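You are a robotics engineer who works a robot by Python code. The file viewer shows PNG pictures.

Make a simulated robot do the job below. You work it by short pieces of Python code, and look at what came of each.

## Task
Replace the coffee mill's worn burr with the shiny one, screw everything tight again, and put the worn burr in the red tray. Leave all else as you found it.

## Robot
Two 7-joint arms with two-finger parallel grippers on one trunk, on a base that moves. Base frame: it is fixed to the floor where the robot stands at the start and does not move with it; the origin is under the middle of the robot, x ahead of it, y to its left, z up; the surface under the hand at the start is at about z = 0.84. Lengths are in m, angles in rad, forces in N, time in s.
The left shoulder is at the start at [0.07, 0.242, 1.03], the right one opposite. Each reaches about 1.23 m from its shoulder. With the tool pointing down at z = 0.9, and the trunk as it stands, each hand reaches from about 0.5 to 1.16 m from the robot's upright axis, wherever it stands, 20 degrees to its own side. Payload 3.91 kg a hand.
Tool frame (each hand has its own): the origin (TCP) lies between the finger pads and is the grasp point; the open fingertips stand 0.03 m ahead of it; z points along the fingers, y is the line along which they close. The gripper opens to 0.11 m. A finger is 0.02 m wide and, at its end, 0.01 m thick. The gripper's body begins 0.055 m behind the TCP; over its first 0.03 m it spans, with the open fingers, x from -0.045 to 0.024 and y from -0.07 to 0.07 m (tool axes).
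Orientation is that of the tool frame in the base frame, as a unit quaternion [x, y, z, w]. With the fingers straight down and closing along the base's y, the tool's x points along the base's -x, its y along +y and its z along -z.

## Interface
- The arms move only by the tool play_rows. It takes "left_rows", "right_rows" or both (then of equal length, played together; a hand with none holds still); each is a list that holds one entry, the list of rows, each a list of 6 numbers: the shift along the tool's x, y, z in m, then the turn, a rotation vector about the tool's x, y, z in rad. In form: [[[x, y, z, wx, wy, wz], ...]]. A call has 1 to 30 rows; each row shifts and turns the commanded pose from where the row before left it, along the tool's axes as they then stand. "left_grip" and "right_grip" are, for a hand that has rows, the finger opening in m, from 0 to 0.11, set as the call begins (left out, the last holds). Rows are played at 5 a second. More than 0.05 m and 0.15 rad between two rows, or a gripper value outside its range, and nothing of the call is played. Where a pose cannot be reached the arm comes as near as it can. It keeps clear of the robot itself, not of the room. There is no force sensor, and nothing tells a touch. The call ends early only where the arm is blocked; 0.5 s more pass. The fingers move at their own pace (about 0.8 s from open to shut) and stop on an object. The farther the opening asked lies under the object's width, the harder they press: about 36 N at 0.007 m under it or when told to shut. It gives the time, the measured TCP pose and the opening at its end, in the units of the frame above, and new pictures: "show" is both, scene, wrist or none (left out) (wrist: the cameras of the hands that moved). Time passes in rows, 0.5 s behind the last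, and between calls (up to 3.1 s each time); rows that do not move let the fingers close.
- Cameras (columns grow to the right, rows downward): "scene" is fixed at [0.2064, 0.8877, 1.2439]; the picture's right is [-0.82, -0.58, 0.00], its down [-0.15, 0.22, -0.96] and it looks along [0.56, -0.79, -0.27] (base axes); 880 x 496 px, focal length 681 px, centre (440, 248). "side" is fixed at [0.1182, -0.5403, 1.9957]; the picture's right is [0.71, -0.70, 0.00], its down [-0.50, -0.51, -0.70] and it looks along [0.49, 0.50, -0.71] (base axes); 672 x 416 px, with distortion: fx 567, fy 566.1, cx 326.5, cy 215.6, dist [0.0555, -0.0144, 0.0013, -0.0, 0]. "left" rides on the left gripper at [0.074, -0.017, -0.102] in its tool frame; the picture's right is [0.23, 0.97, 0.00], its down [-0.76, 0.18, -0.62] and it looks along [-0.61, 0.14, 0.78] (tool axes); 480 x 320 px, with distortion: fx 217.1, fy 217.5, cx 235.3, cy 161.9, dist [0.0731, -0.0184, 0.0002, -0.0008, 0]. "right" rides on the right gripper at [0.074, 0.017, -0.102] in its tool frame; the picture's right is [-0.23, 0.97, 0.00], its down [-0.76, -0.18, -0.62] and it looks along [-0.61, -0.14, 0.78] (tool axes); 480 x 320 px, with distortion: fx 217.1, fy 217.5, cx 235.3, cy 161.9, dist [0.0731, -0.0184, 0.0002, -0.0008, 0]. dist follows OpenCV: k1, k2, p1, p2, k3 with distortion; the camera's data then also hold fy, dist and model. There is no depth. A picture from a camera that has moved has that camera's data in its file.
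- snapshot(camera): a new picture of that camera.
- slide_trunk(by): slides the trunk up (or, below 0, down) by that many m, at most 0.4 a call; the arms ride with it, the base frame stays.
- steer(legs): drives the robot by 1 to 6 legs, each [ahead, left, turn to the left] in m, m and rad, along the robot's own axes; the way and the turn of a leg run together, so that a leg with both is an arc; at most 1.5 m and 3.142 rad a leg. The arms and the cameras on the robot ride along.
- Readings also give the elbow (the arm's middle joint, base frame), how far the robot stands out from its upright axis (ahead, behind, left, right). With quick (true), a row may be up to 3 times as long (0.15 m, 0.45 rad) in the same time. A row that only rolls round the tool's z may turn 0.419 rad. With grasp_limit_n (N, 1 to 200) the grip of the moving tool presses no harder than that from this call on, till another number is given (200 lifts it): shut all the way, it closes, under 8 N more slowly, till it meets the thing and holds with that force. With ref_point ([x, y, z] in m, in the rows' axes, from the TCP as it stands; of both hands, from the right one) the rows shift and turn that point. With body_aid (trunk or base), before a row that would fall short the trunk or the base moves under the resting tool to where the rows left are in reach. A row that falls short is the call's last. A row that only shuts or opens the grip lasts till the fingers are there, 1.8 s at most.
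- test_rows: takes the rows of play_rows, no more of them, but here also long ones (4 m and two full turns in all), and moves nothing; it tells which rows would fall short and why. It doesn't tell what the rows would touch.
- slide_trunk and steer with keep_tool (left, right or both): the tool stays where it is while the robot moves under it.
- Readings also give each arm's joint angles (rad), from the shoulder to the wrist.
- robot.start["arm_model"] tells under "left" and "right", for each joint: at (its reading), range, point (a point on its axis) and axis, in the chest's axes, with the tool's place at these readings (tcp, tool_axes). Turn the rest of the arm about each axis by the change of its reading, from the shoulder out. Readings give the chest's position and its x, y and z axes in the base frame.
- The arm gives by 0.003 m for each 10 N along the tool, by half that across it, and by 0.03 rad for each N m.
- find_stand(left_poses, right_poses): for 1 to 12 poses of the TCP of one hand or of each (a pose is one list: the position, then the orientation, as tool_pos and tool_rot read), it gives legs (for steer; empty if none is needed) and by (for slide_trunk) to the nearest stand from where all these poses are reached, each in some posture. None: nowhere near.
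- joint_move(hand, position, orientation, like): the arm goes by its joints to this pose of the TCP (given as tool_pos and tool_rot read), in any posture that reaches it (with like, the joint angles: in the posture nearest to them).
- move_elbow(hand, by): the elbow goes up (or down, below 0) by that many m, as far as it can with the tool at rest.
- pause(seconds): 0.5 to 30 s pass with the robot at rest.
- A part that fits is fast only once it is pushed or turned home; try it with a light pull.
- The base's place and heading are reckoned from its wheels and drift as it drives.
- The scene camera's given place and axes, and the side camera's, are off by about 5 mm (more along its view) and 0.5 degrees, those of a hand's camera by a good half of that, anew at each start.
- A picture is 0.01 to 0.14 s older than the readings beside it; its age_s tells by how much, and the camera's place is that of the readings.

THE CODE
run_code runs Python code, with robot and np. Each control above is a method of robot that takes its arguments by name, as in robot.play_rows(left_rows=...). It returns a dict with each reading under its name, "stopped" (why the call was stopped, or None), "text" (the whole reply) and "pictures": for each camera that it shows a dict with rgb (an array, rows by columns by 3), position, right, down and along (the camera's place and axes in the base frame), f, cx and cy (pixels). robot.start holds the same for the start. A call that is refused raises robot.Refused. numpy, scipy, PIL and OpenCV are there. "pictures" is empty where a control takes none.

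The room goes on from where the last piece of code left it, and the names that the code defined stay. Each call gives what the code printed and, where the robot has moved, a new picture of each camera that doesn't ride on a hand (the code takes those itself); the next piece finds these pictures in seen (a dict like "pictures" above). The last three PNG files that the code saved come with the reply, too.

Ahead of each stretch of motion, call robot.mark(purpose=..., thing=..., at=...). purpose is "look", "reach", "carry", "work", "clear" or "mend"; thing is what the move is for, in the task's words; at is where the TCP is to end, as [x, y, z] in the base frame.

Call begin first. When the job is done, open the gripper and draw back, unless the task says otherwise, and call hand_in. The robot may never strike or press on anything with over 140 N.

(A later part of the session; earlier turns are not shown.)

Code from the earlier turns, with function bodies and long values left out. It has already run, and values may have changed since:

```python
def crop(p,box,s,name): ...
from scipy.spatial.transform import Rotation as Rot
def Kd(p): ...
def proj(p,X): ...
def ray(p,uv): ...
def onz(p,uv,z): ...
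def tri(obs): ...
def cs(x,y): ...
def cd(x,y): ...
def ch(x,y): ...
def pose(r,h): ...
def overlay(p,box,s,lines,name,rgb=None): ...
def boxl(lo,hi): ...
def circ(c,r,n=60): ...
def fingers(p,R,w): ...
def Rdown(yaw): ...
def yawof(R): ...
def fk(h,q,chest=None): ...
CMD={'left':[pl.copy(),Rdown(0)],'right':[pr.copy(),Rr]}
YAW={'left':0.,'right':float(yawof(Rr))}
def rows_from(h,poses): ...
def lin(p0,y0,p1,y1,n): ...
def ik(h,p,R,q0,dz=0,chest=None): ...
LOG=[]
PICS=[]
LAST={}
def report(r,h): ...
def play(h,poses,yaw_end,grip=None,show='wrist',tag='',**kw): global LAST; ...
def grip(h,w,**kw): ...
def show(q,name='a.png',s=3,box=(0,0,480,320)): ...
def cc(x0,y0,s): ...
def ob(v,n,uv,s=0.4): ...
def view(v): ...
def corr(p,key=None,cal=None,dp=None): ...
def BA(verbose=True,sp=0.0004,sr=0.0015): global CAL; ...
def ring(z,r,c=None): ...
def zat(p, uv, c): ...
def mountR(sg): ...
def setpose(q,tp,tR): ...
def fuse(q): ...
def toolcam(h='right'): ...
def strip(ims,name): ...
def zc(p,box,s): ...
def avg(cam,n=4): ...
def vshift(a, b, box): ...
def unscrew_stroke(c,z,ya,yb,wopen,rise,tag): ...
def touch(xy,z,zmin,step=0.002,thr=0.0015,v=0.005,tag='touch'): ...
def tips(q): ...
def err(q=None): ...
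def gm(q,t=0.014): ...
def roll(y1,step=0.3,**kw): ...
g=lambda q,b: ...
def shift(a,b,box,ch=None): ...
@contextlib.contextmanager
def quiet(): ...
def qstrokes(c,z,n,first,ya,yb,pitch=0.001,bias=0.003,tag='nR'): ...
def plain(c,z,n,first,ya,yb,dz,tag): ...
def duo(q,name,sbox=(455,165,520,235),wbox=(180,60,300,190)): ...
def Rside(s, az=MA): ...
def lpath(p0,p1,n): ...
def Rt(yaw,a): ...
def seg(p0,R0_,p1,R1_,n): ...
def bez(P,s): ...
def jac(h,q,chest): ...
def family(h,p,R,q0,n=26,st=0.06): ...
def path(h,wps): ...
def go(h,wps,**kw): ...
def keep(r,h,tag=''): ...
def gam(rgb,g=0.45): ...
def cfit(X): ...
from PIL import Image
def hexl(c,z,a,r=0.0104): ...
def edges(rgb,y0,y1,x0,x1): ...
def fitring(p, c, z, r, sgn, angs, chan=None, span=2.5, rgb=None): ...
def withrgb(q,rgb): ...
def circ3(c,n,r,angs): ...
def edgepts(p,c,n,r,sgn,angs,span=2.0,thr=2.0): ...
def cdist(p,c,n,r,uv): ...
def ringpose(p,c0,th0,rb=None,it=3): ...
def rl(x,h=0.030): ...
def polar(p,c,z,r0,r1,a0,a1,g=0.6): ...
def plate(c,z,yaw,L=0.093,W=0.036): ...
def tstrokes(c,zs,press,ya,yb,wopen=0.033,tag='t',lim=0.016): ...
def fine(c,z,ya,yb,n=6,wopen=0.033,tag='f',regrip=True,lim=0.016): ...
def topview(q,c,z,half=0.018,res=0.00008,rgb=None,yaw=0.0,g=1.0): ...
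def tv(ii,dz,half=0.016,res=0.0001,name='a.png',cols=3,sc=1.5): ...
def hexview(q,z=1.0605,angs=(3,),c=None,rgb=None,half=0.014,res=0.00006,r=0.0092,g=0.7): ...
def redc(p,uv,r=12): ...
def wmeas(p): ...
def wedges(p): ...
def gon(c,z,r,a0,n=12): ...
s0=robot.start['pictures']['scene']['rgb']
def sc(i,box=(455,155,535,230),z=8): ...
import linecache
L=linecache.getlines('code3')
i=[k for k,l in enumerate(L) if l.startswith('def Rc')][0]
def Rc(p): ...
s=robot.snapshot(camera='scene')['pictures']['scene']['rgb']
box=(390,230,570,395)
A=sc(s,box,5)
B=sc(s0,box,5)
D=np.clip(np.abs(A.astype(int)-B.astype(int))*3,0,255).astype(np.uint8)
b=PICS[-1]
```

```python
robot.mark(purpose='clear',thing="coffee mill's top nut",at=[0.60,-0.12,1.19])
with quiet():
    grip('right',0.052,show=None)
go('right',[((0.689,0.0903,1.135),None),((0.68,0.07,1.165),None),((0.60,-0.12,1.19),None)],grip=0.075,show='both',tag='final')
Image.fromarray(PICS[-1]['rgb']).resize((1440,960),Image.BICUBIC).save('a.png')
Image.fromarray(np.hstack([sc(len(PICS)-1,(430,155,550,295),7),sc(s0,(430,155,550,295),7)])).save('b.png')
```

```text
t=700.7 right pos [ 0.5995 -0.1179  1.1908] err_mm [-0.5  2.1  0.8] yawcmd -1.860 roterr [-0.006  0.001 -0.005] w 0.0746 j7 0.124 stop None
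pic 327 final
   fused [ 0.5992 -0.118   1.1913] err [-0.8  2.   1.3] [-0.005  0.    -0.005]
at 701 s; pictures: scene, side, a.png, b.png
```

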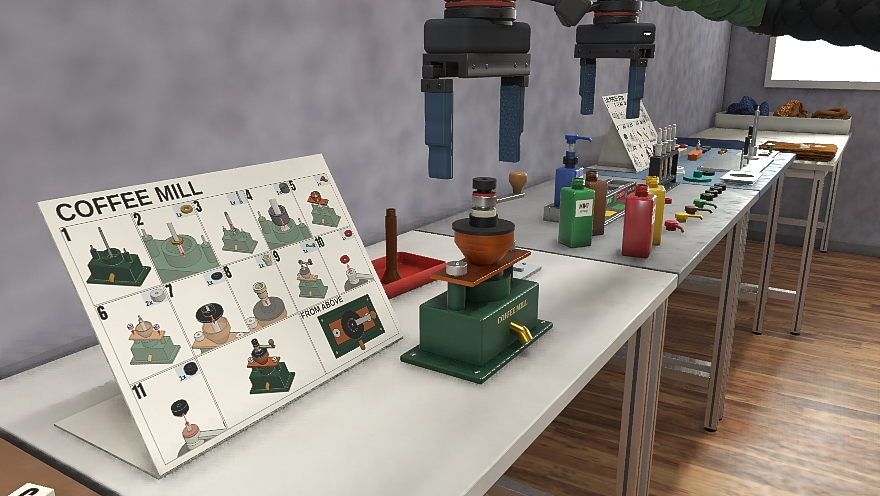

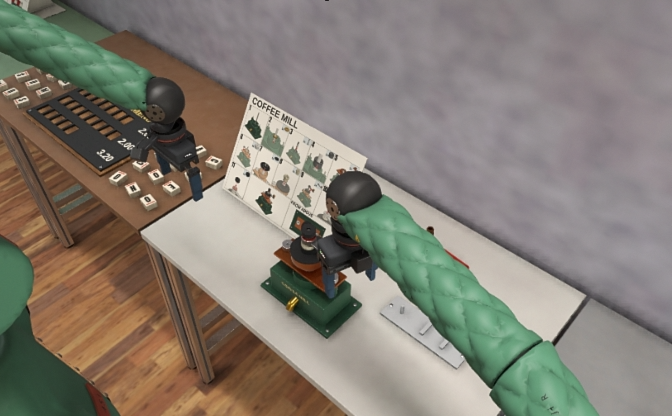

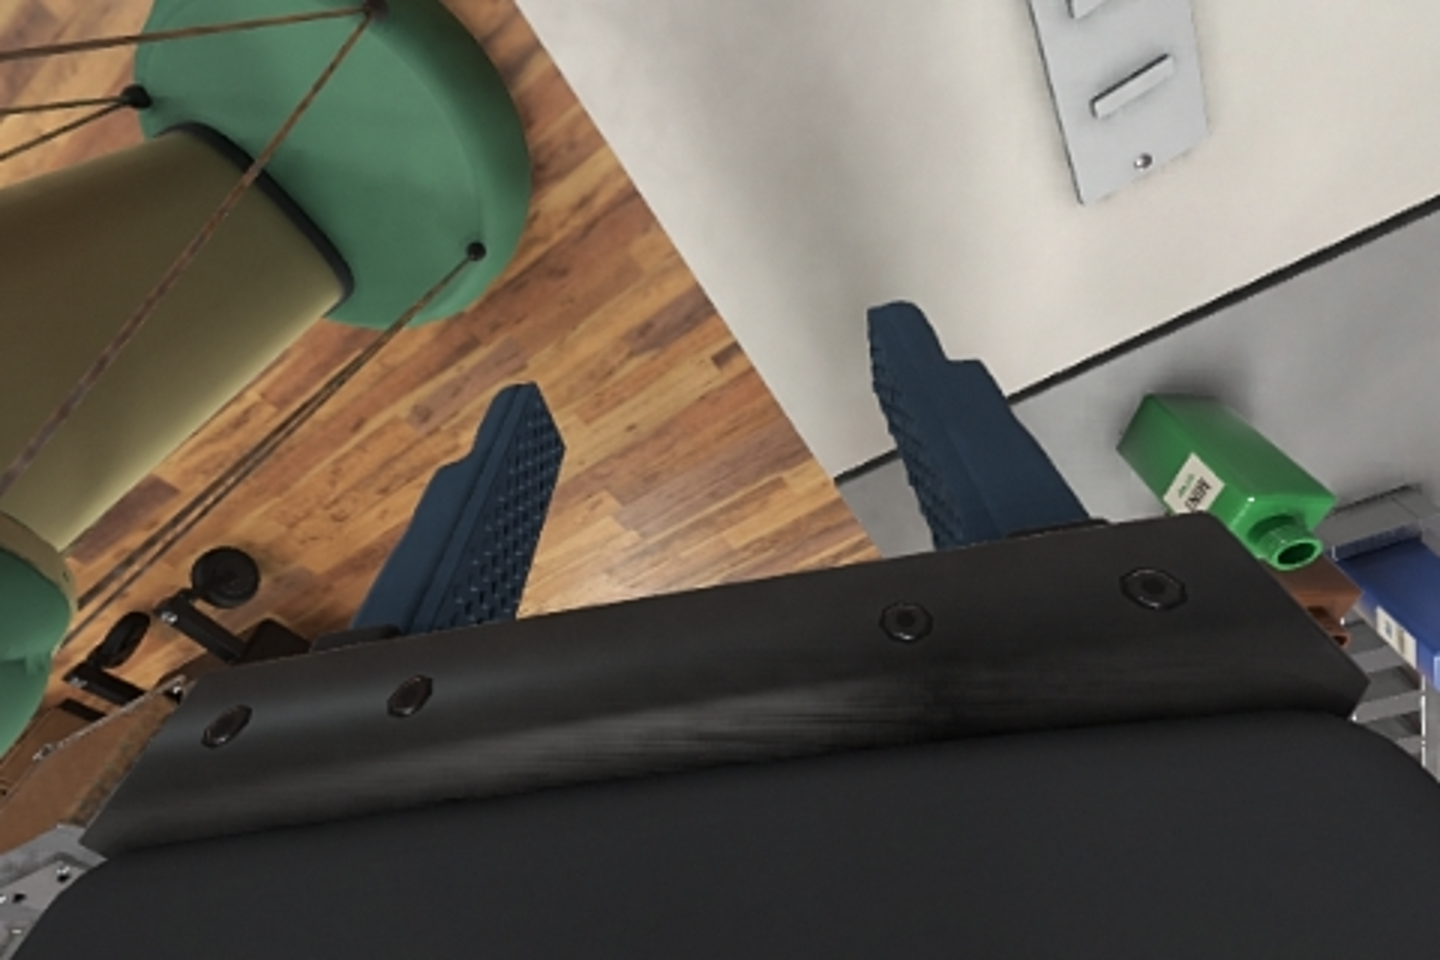

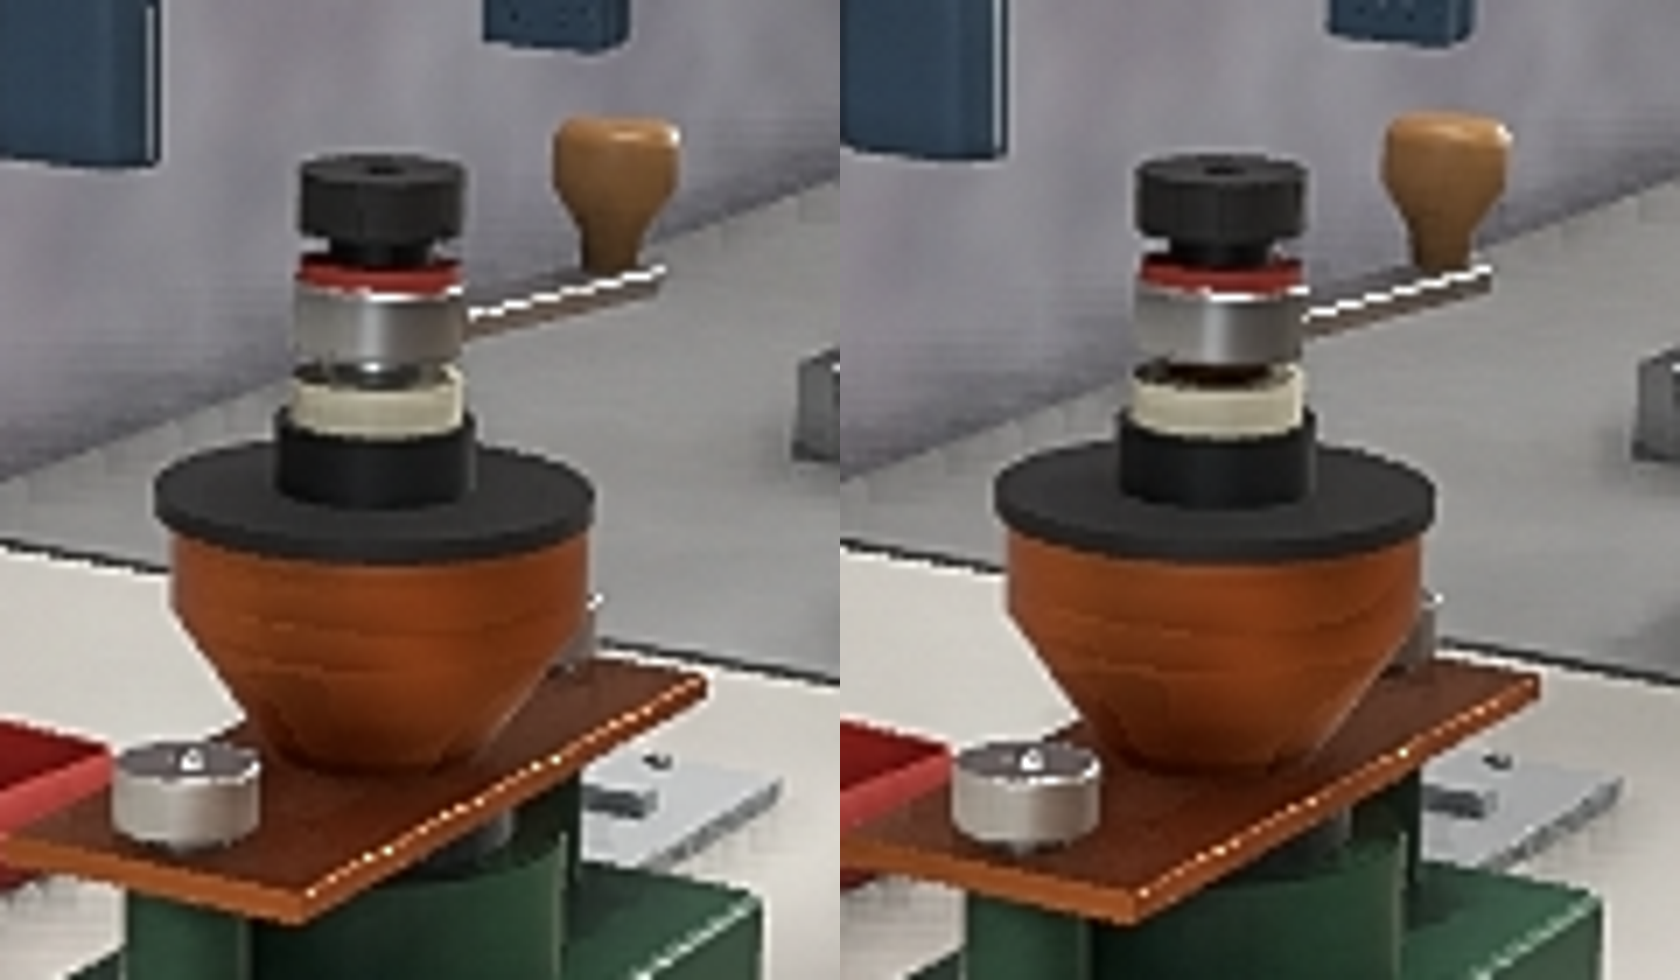

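```python
s=robot.snapshot(camera='scene')['pictures']['scene']['rgb'];d=robot.snapshot(camera='side')['pictures']['side']['rgb']
d0=robot.start['pictures']['side']['rgb']
Image.fromarray(np.vstack([s0,s])).resize((1320,1488),Image.BICUBIC).save('a.png')
Image.fromarray(np.vstack([d0,d])).resize((1176,1456),Image.BICUBIC).save('b.png')
print(LAST['left_width'],LAST['right_width'],LAST['left_tool_pos'],LAST['right_tool_pos'])
```

```text
0.1099 0.0746 [0.5455, 0.3404, 1.1739] [0.5995, -0.1179, 1.1908]
at 701 s; pictures: a.png, b.png
```

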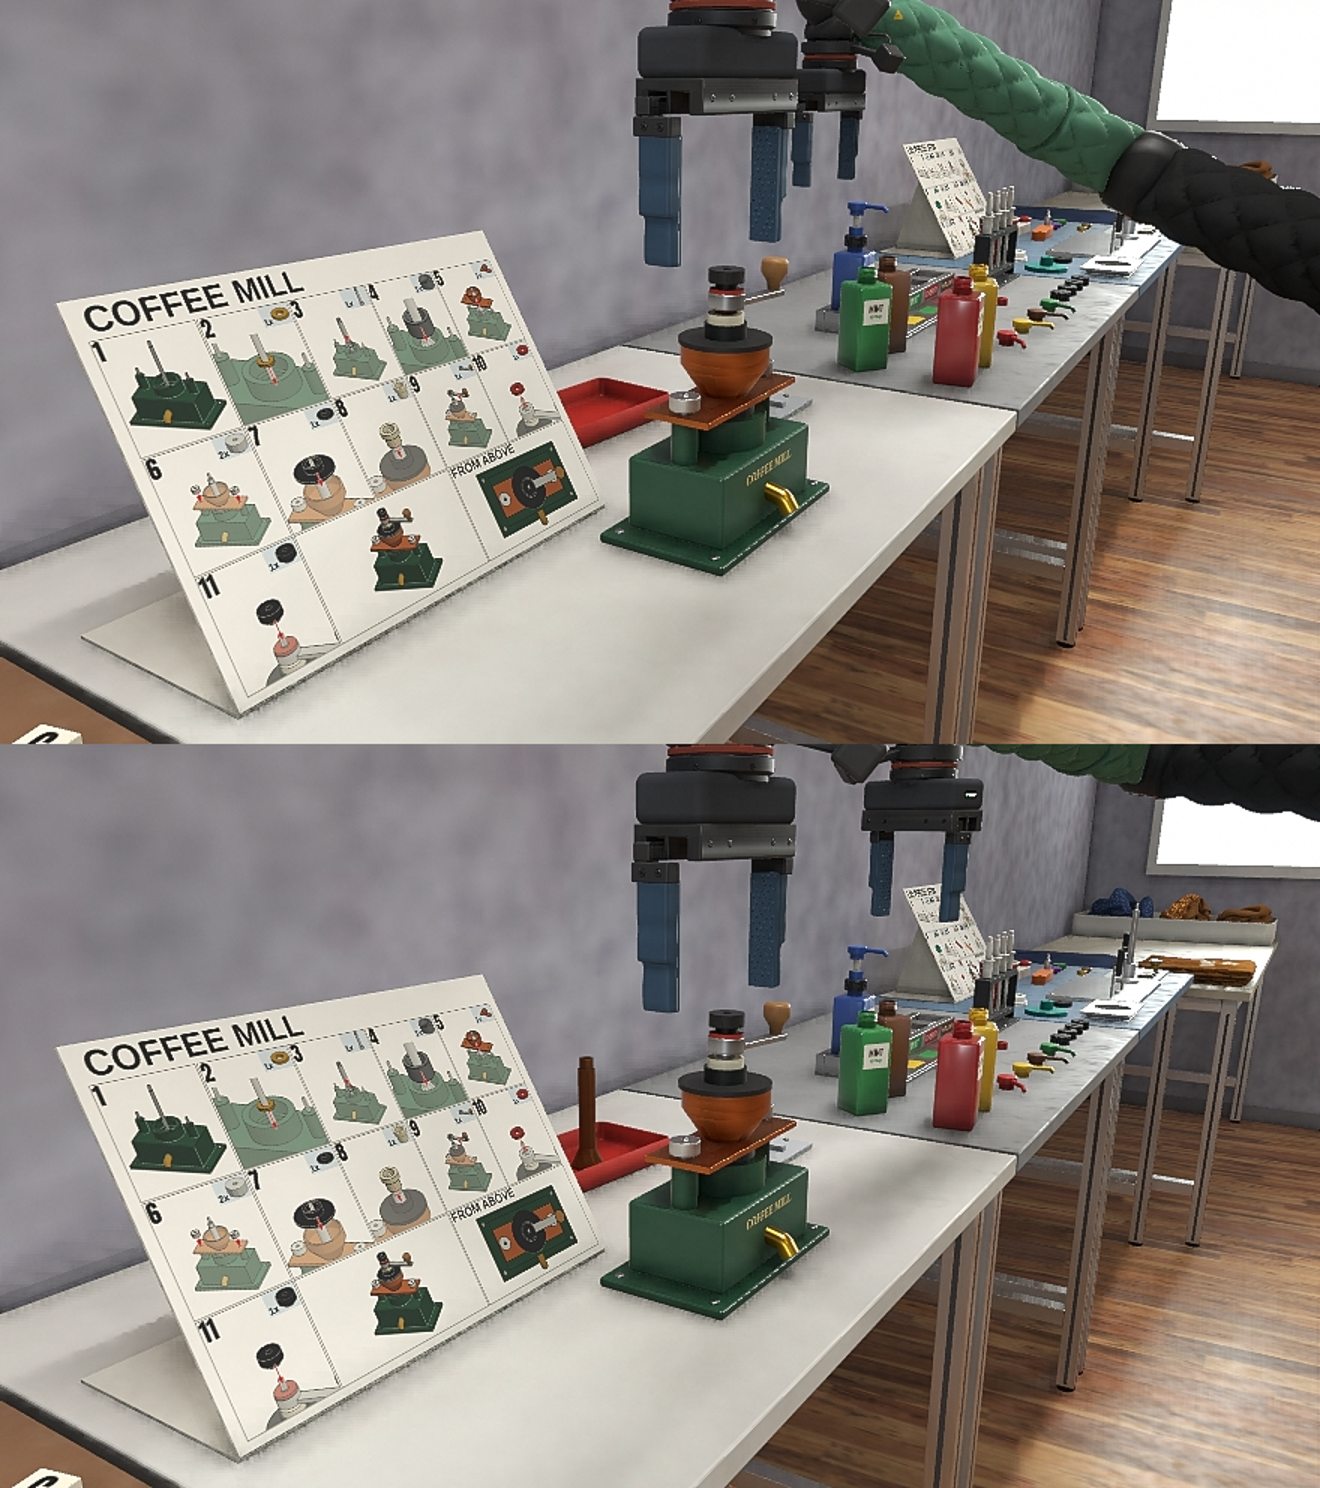

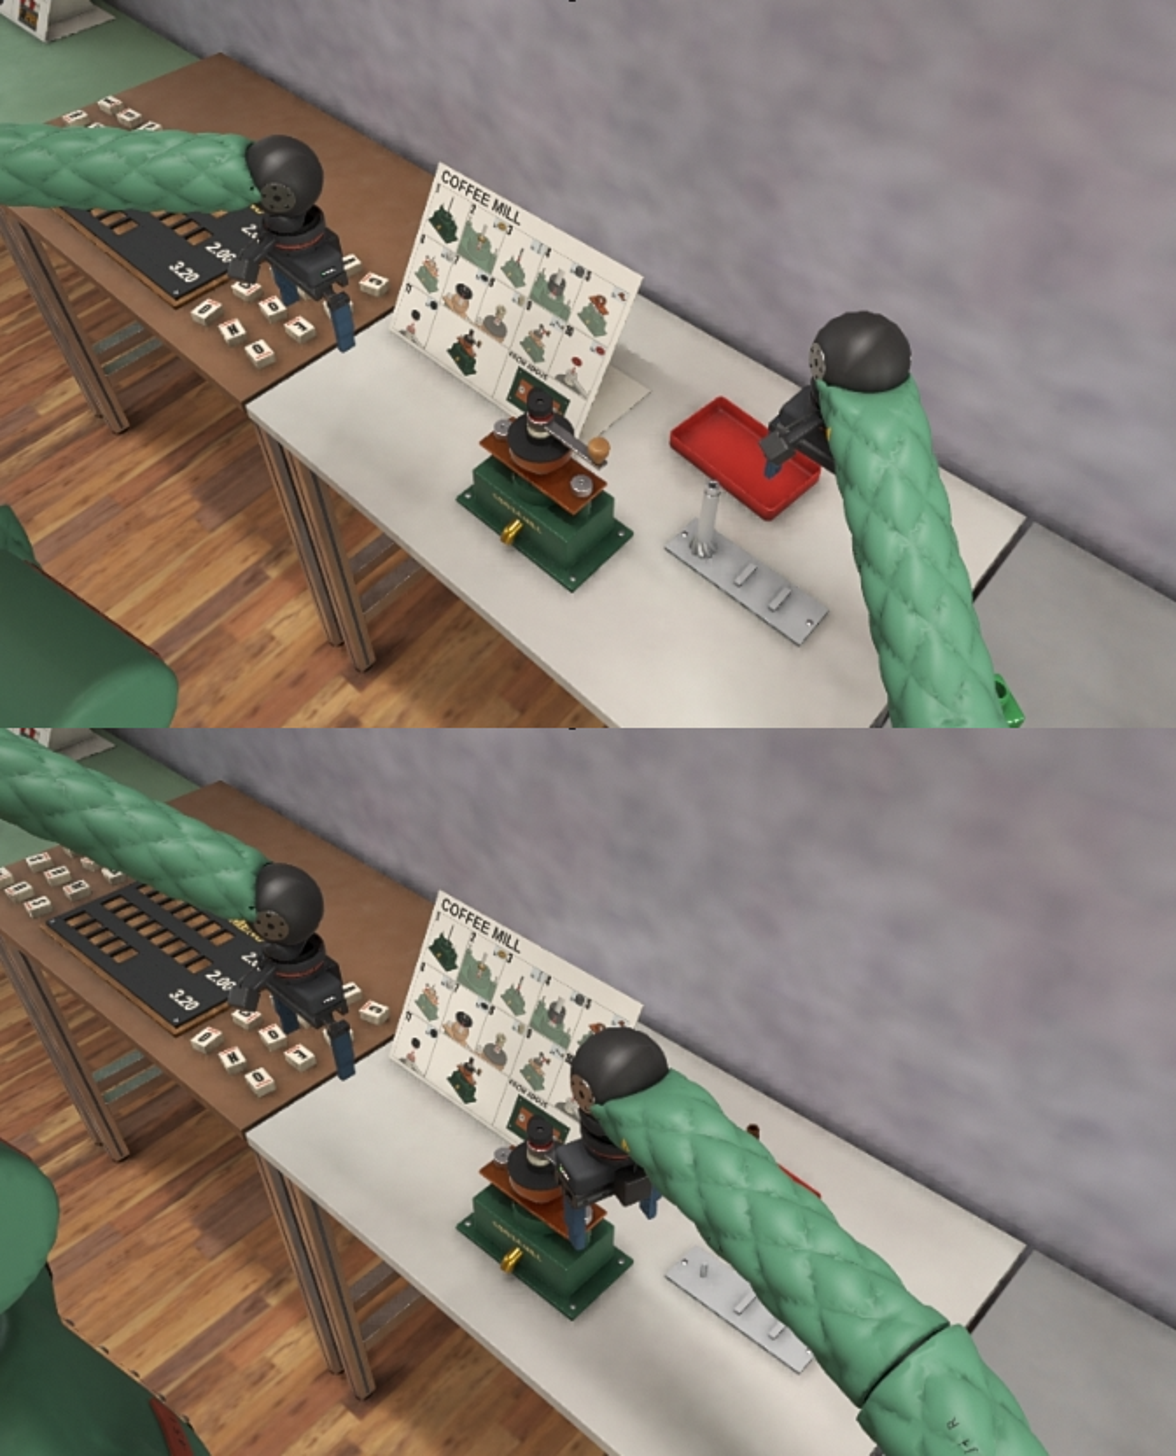

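Request:
hand_in()

```text
Handed in.
```

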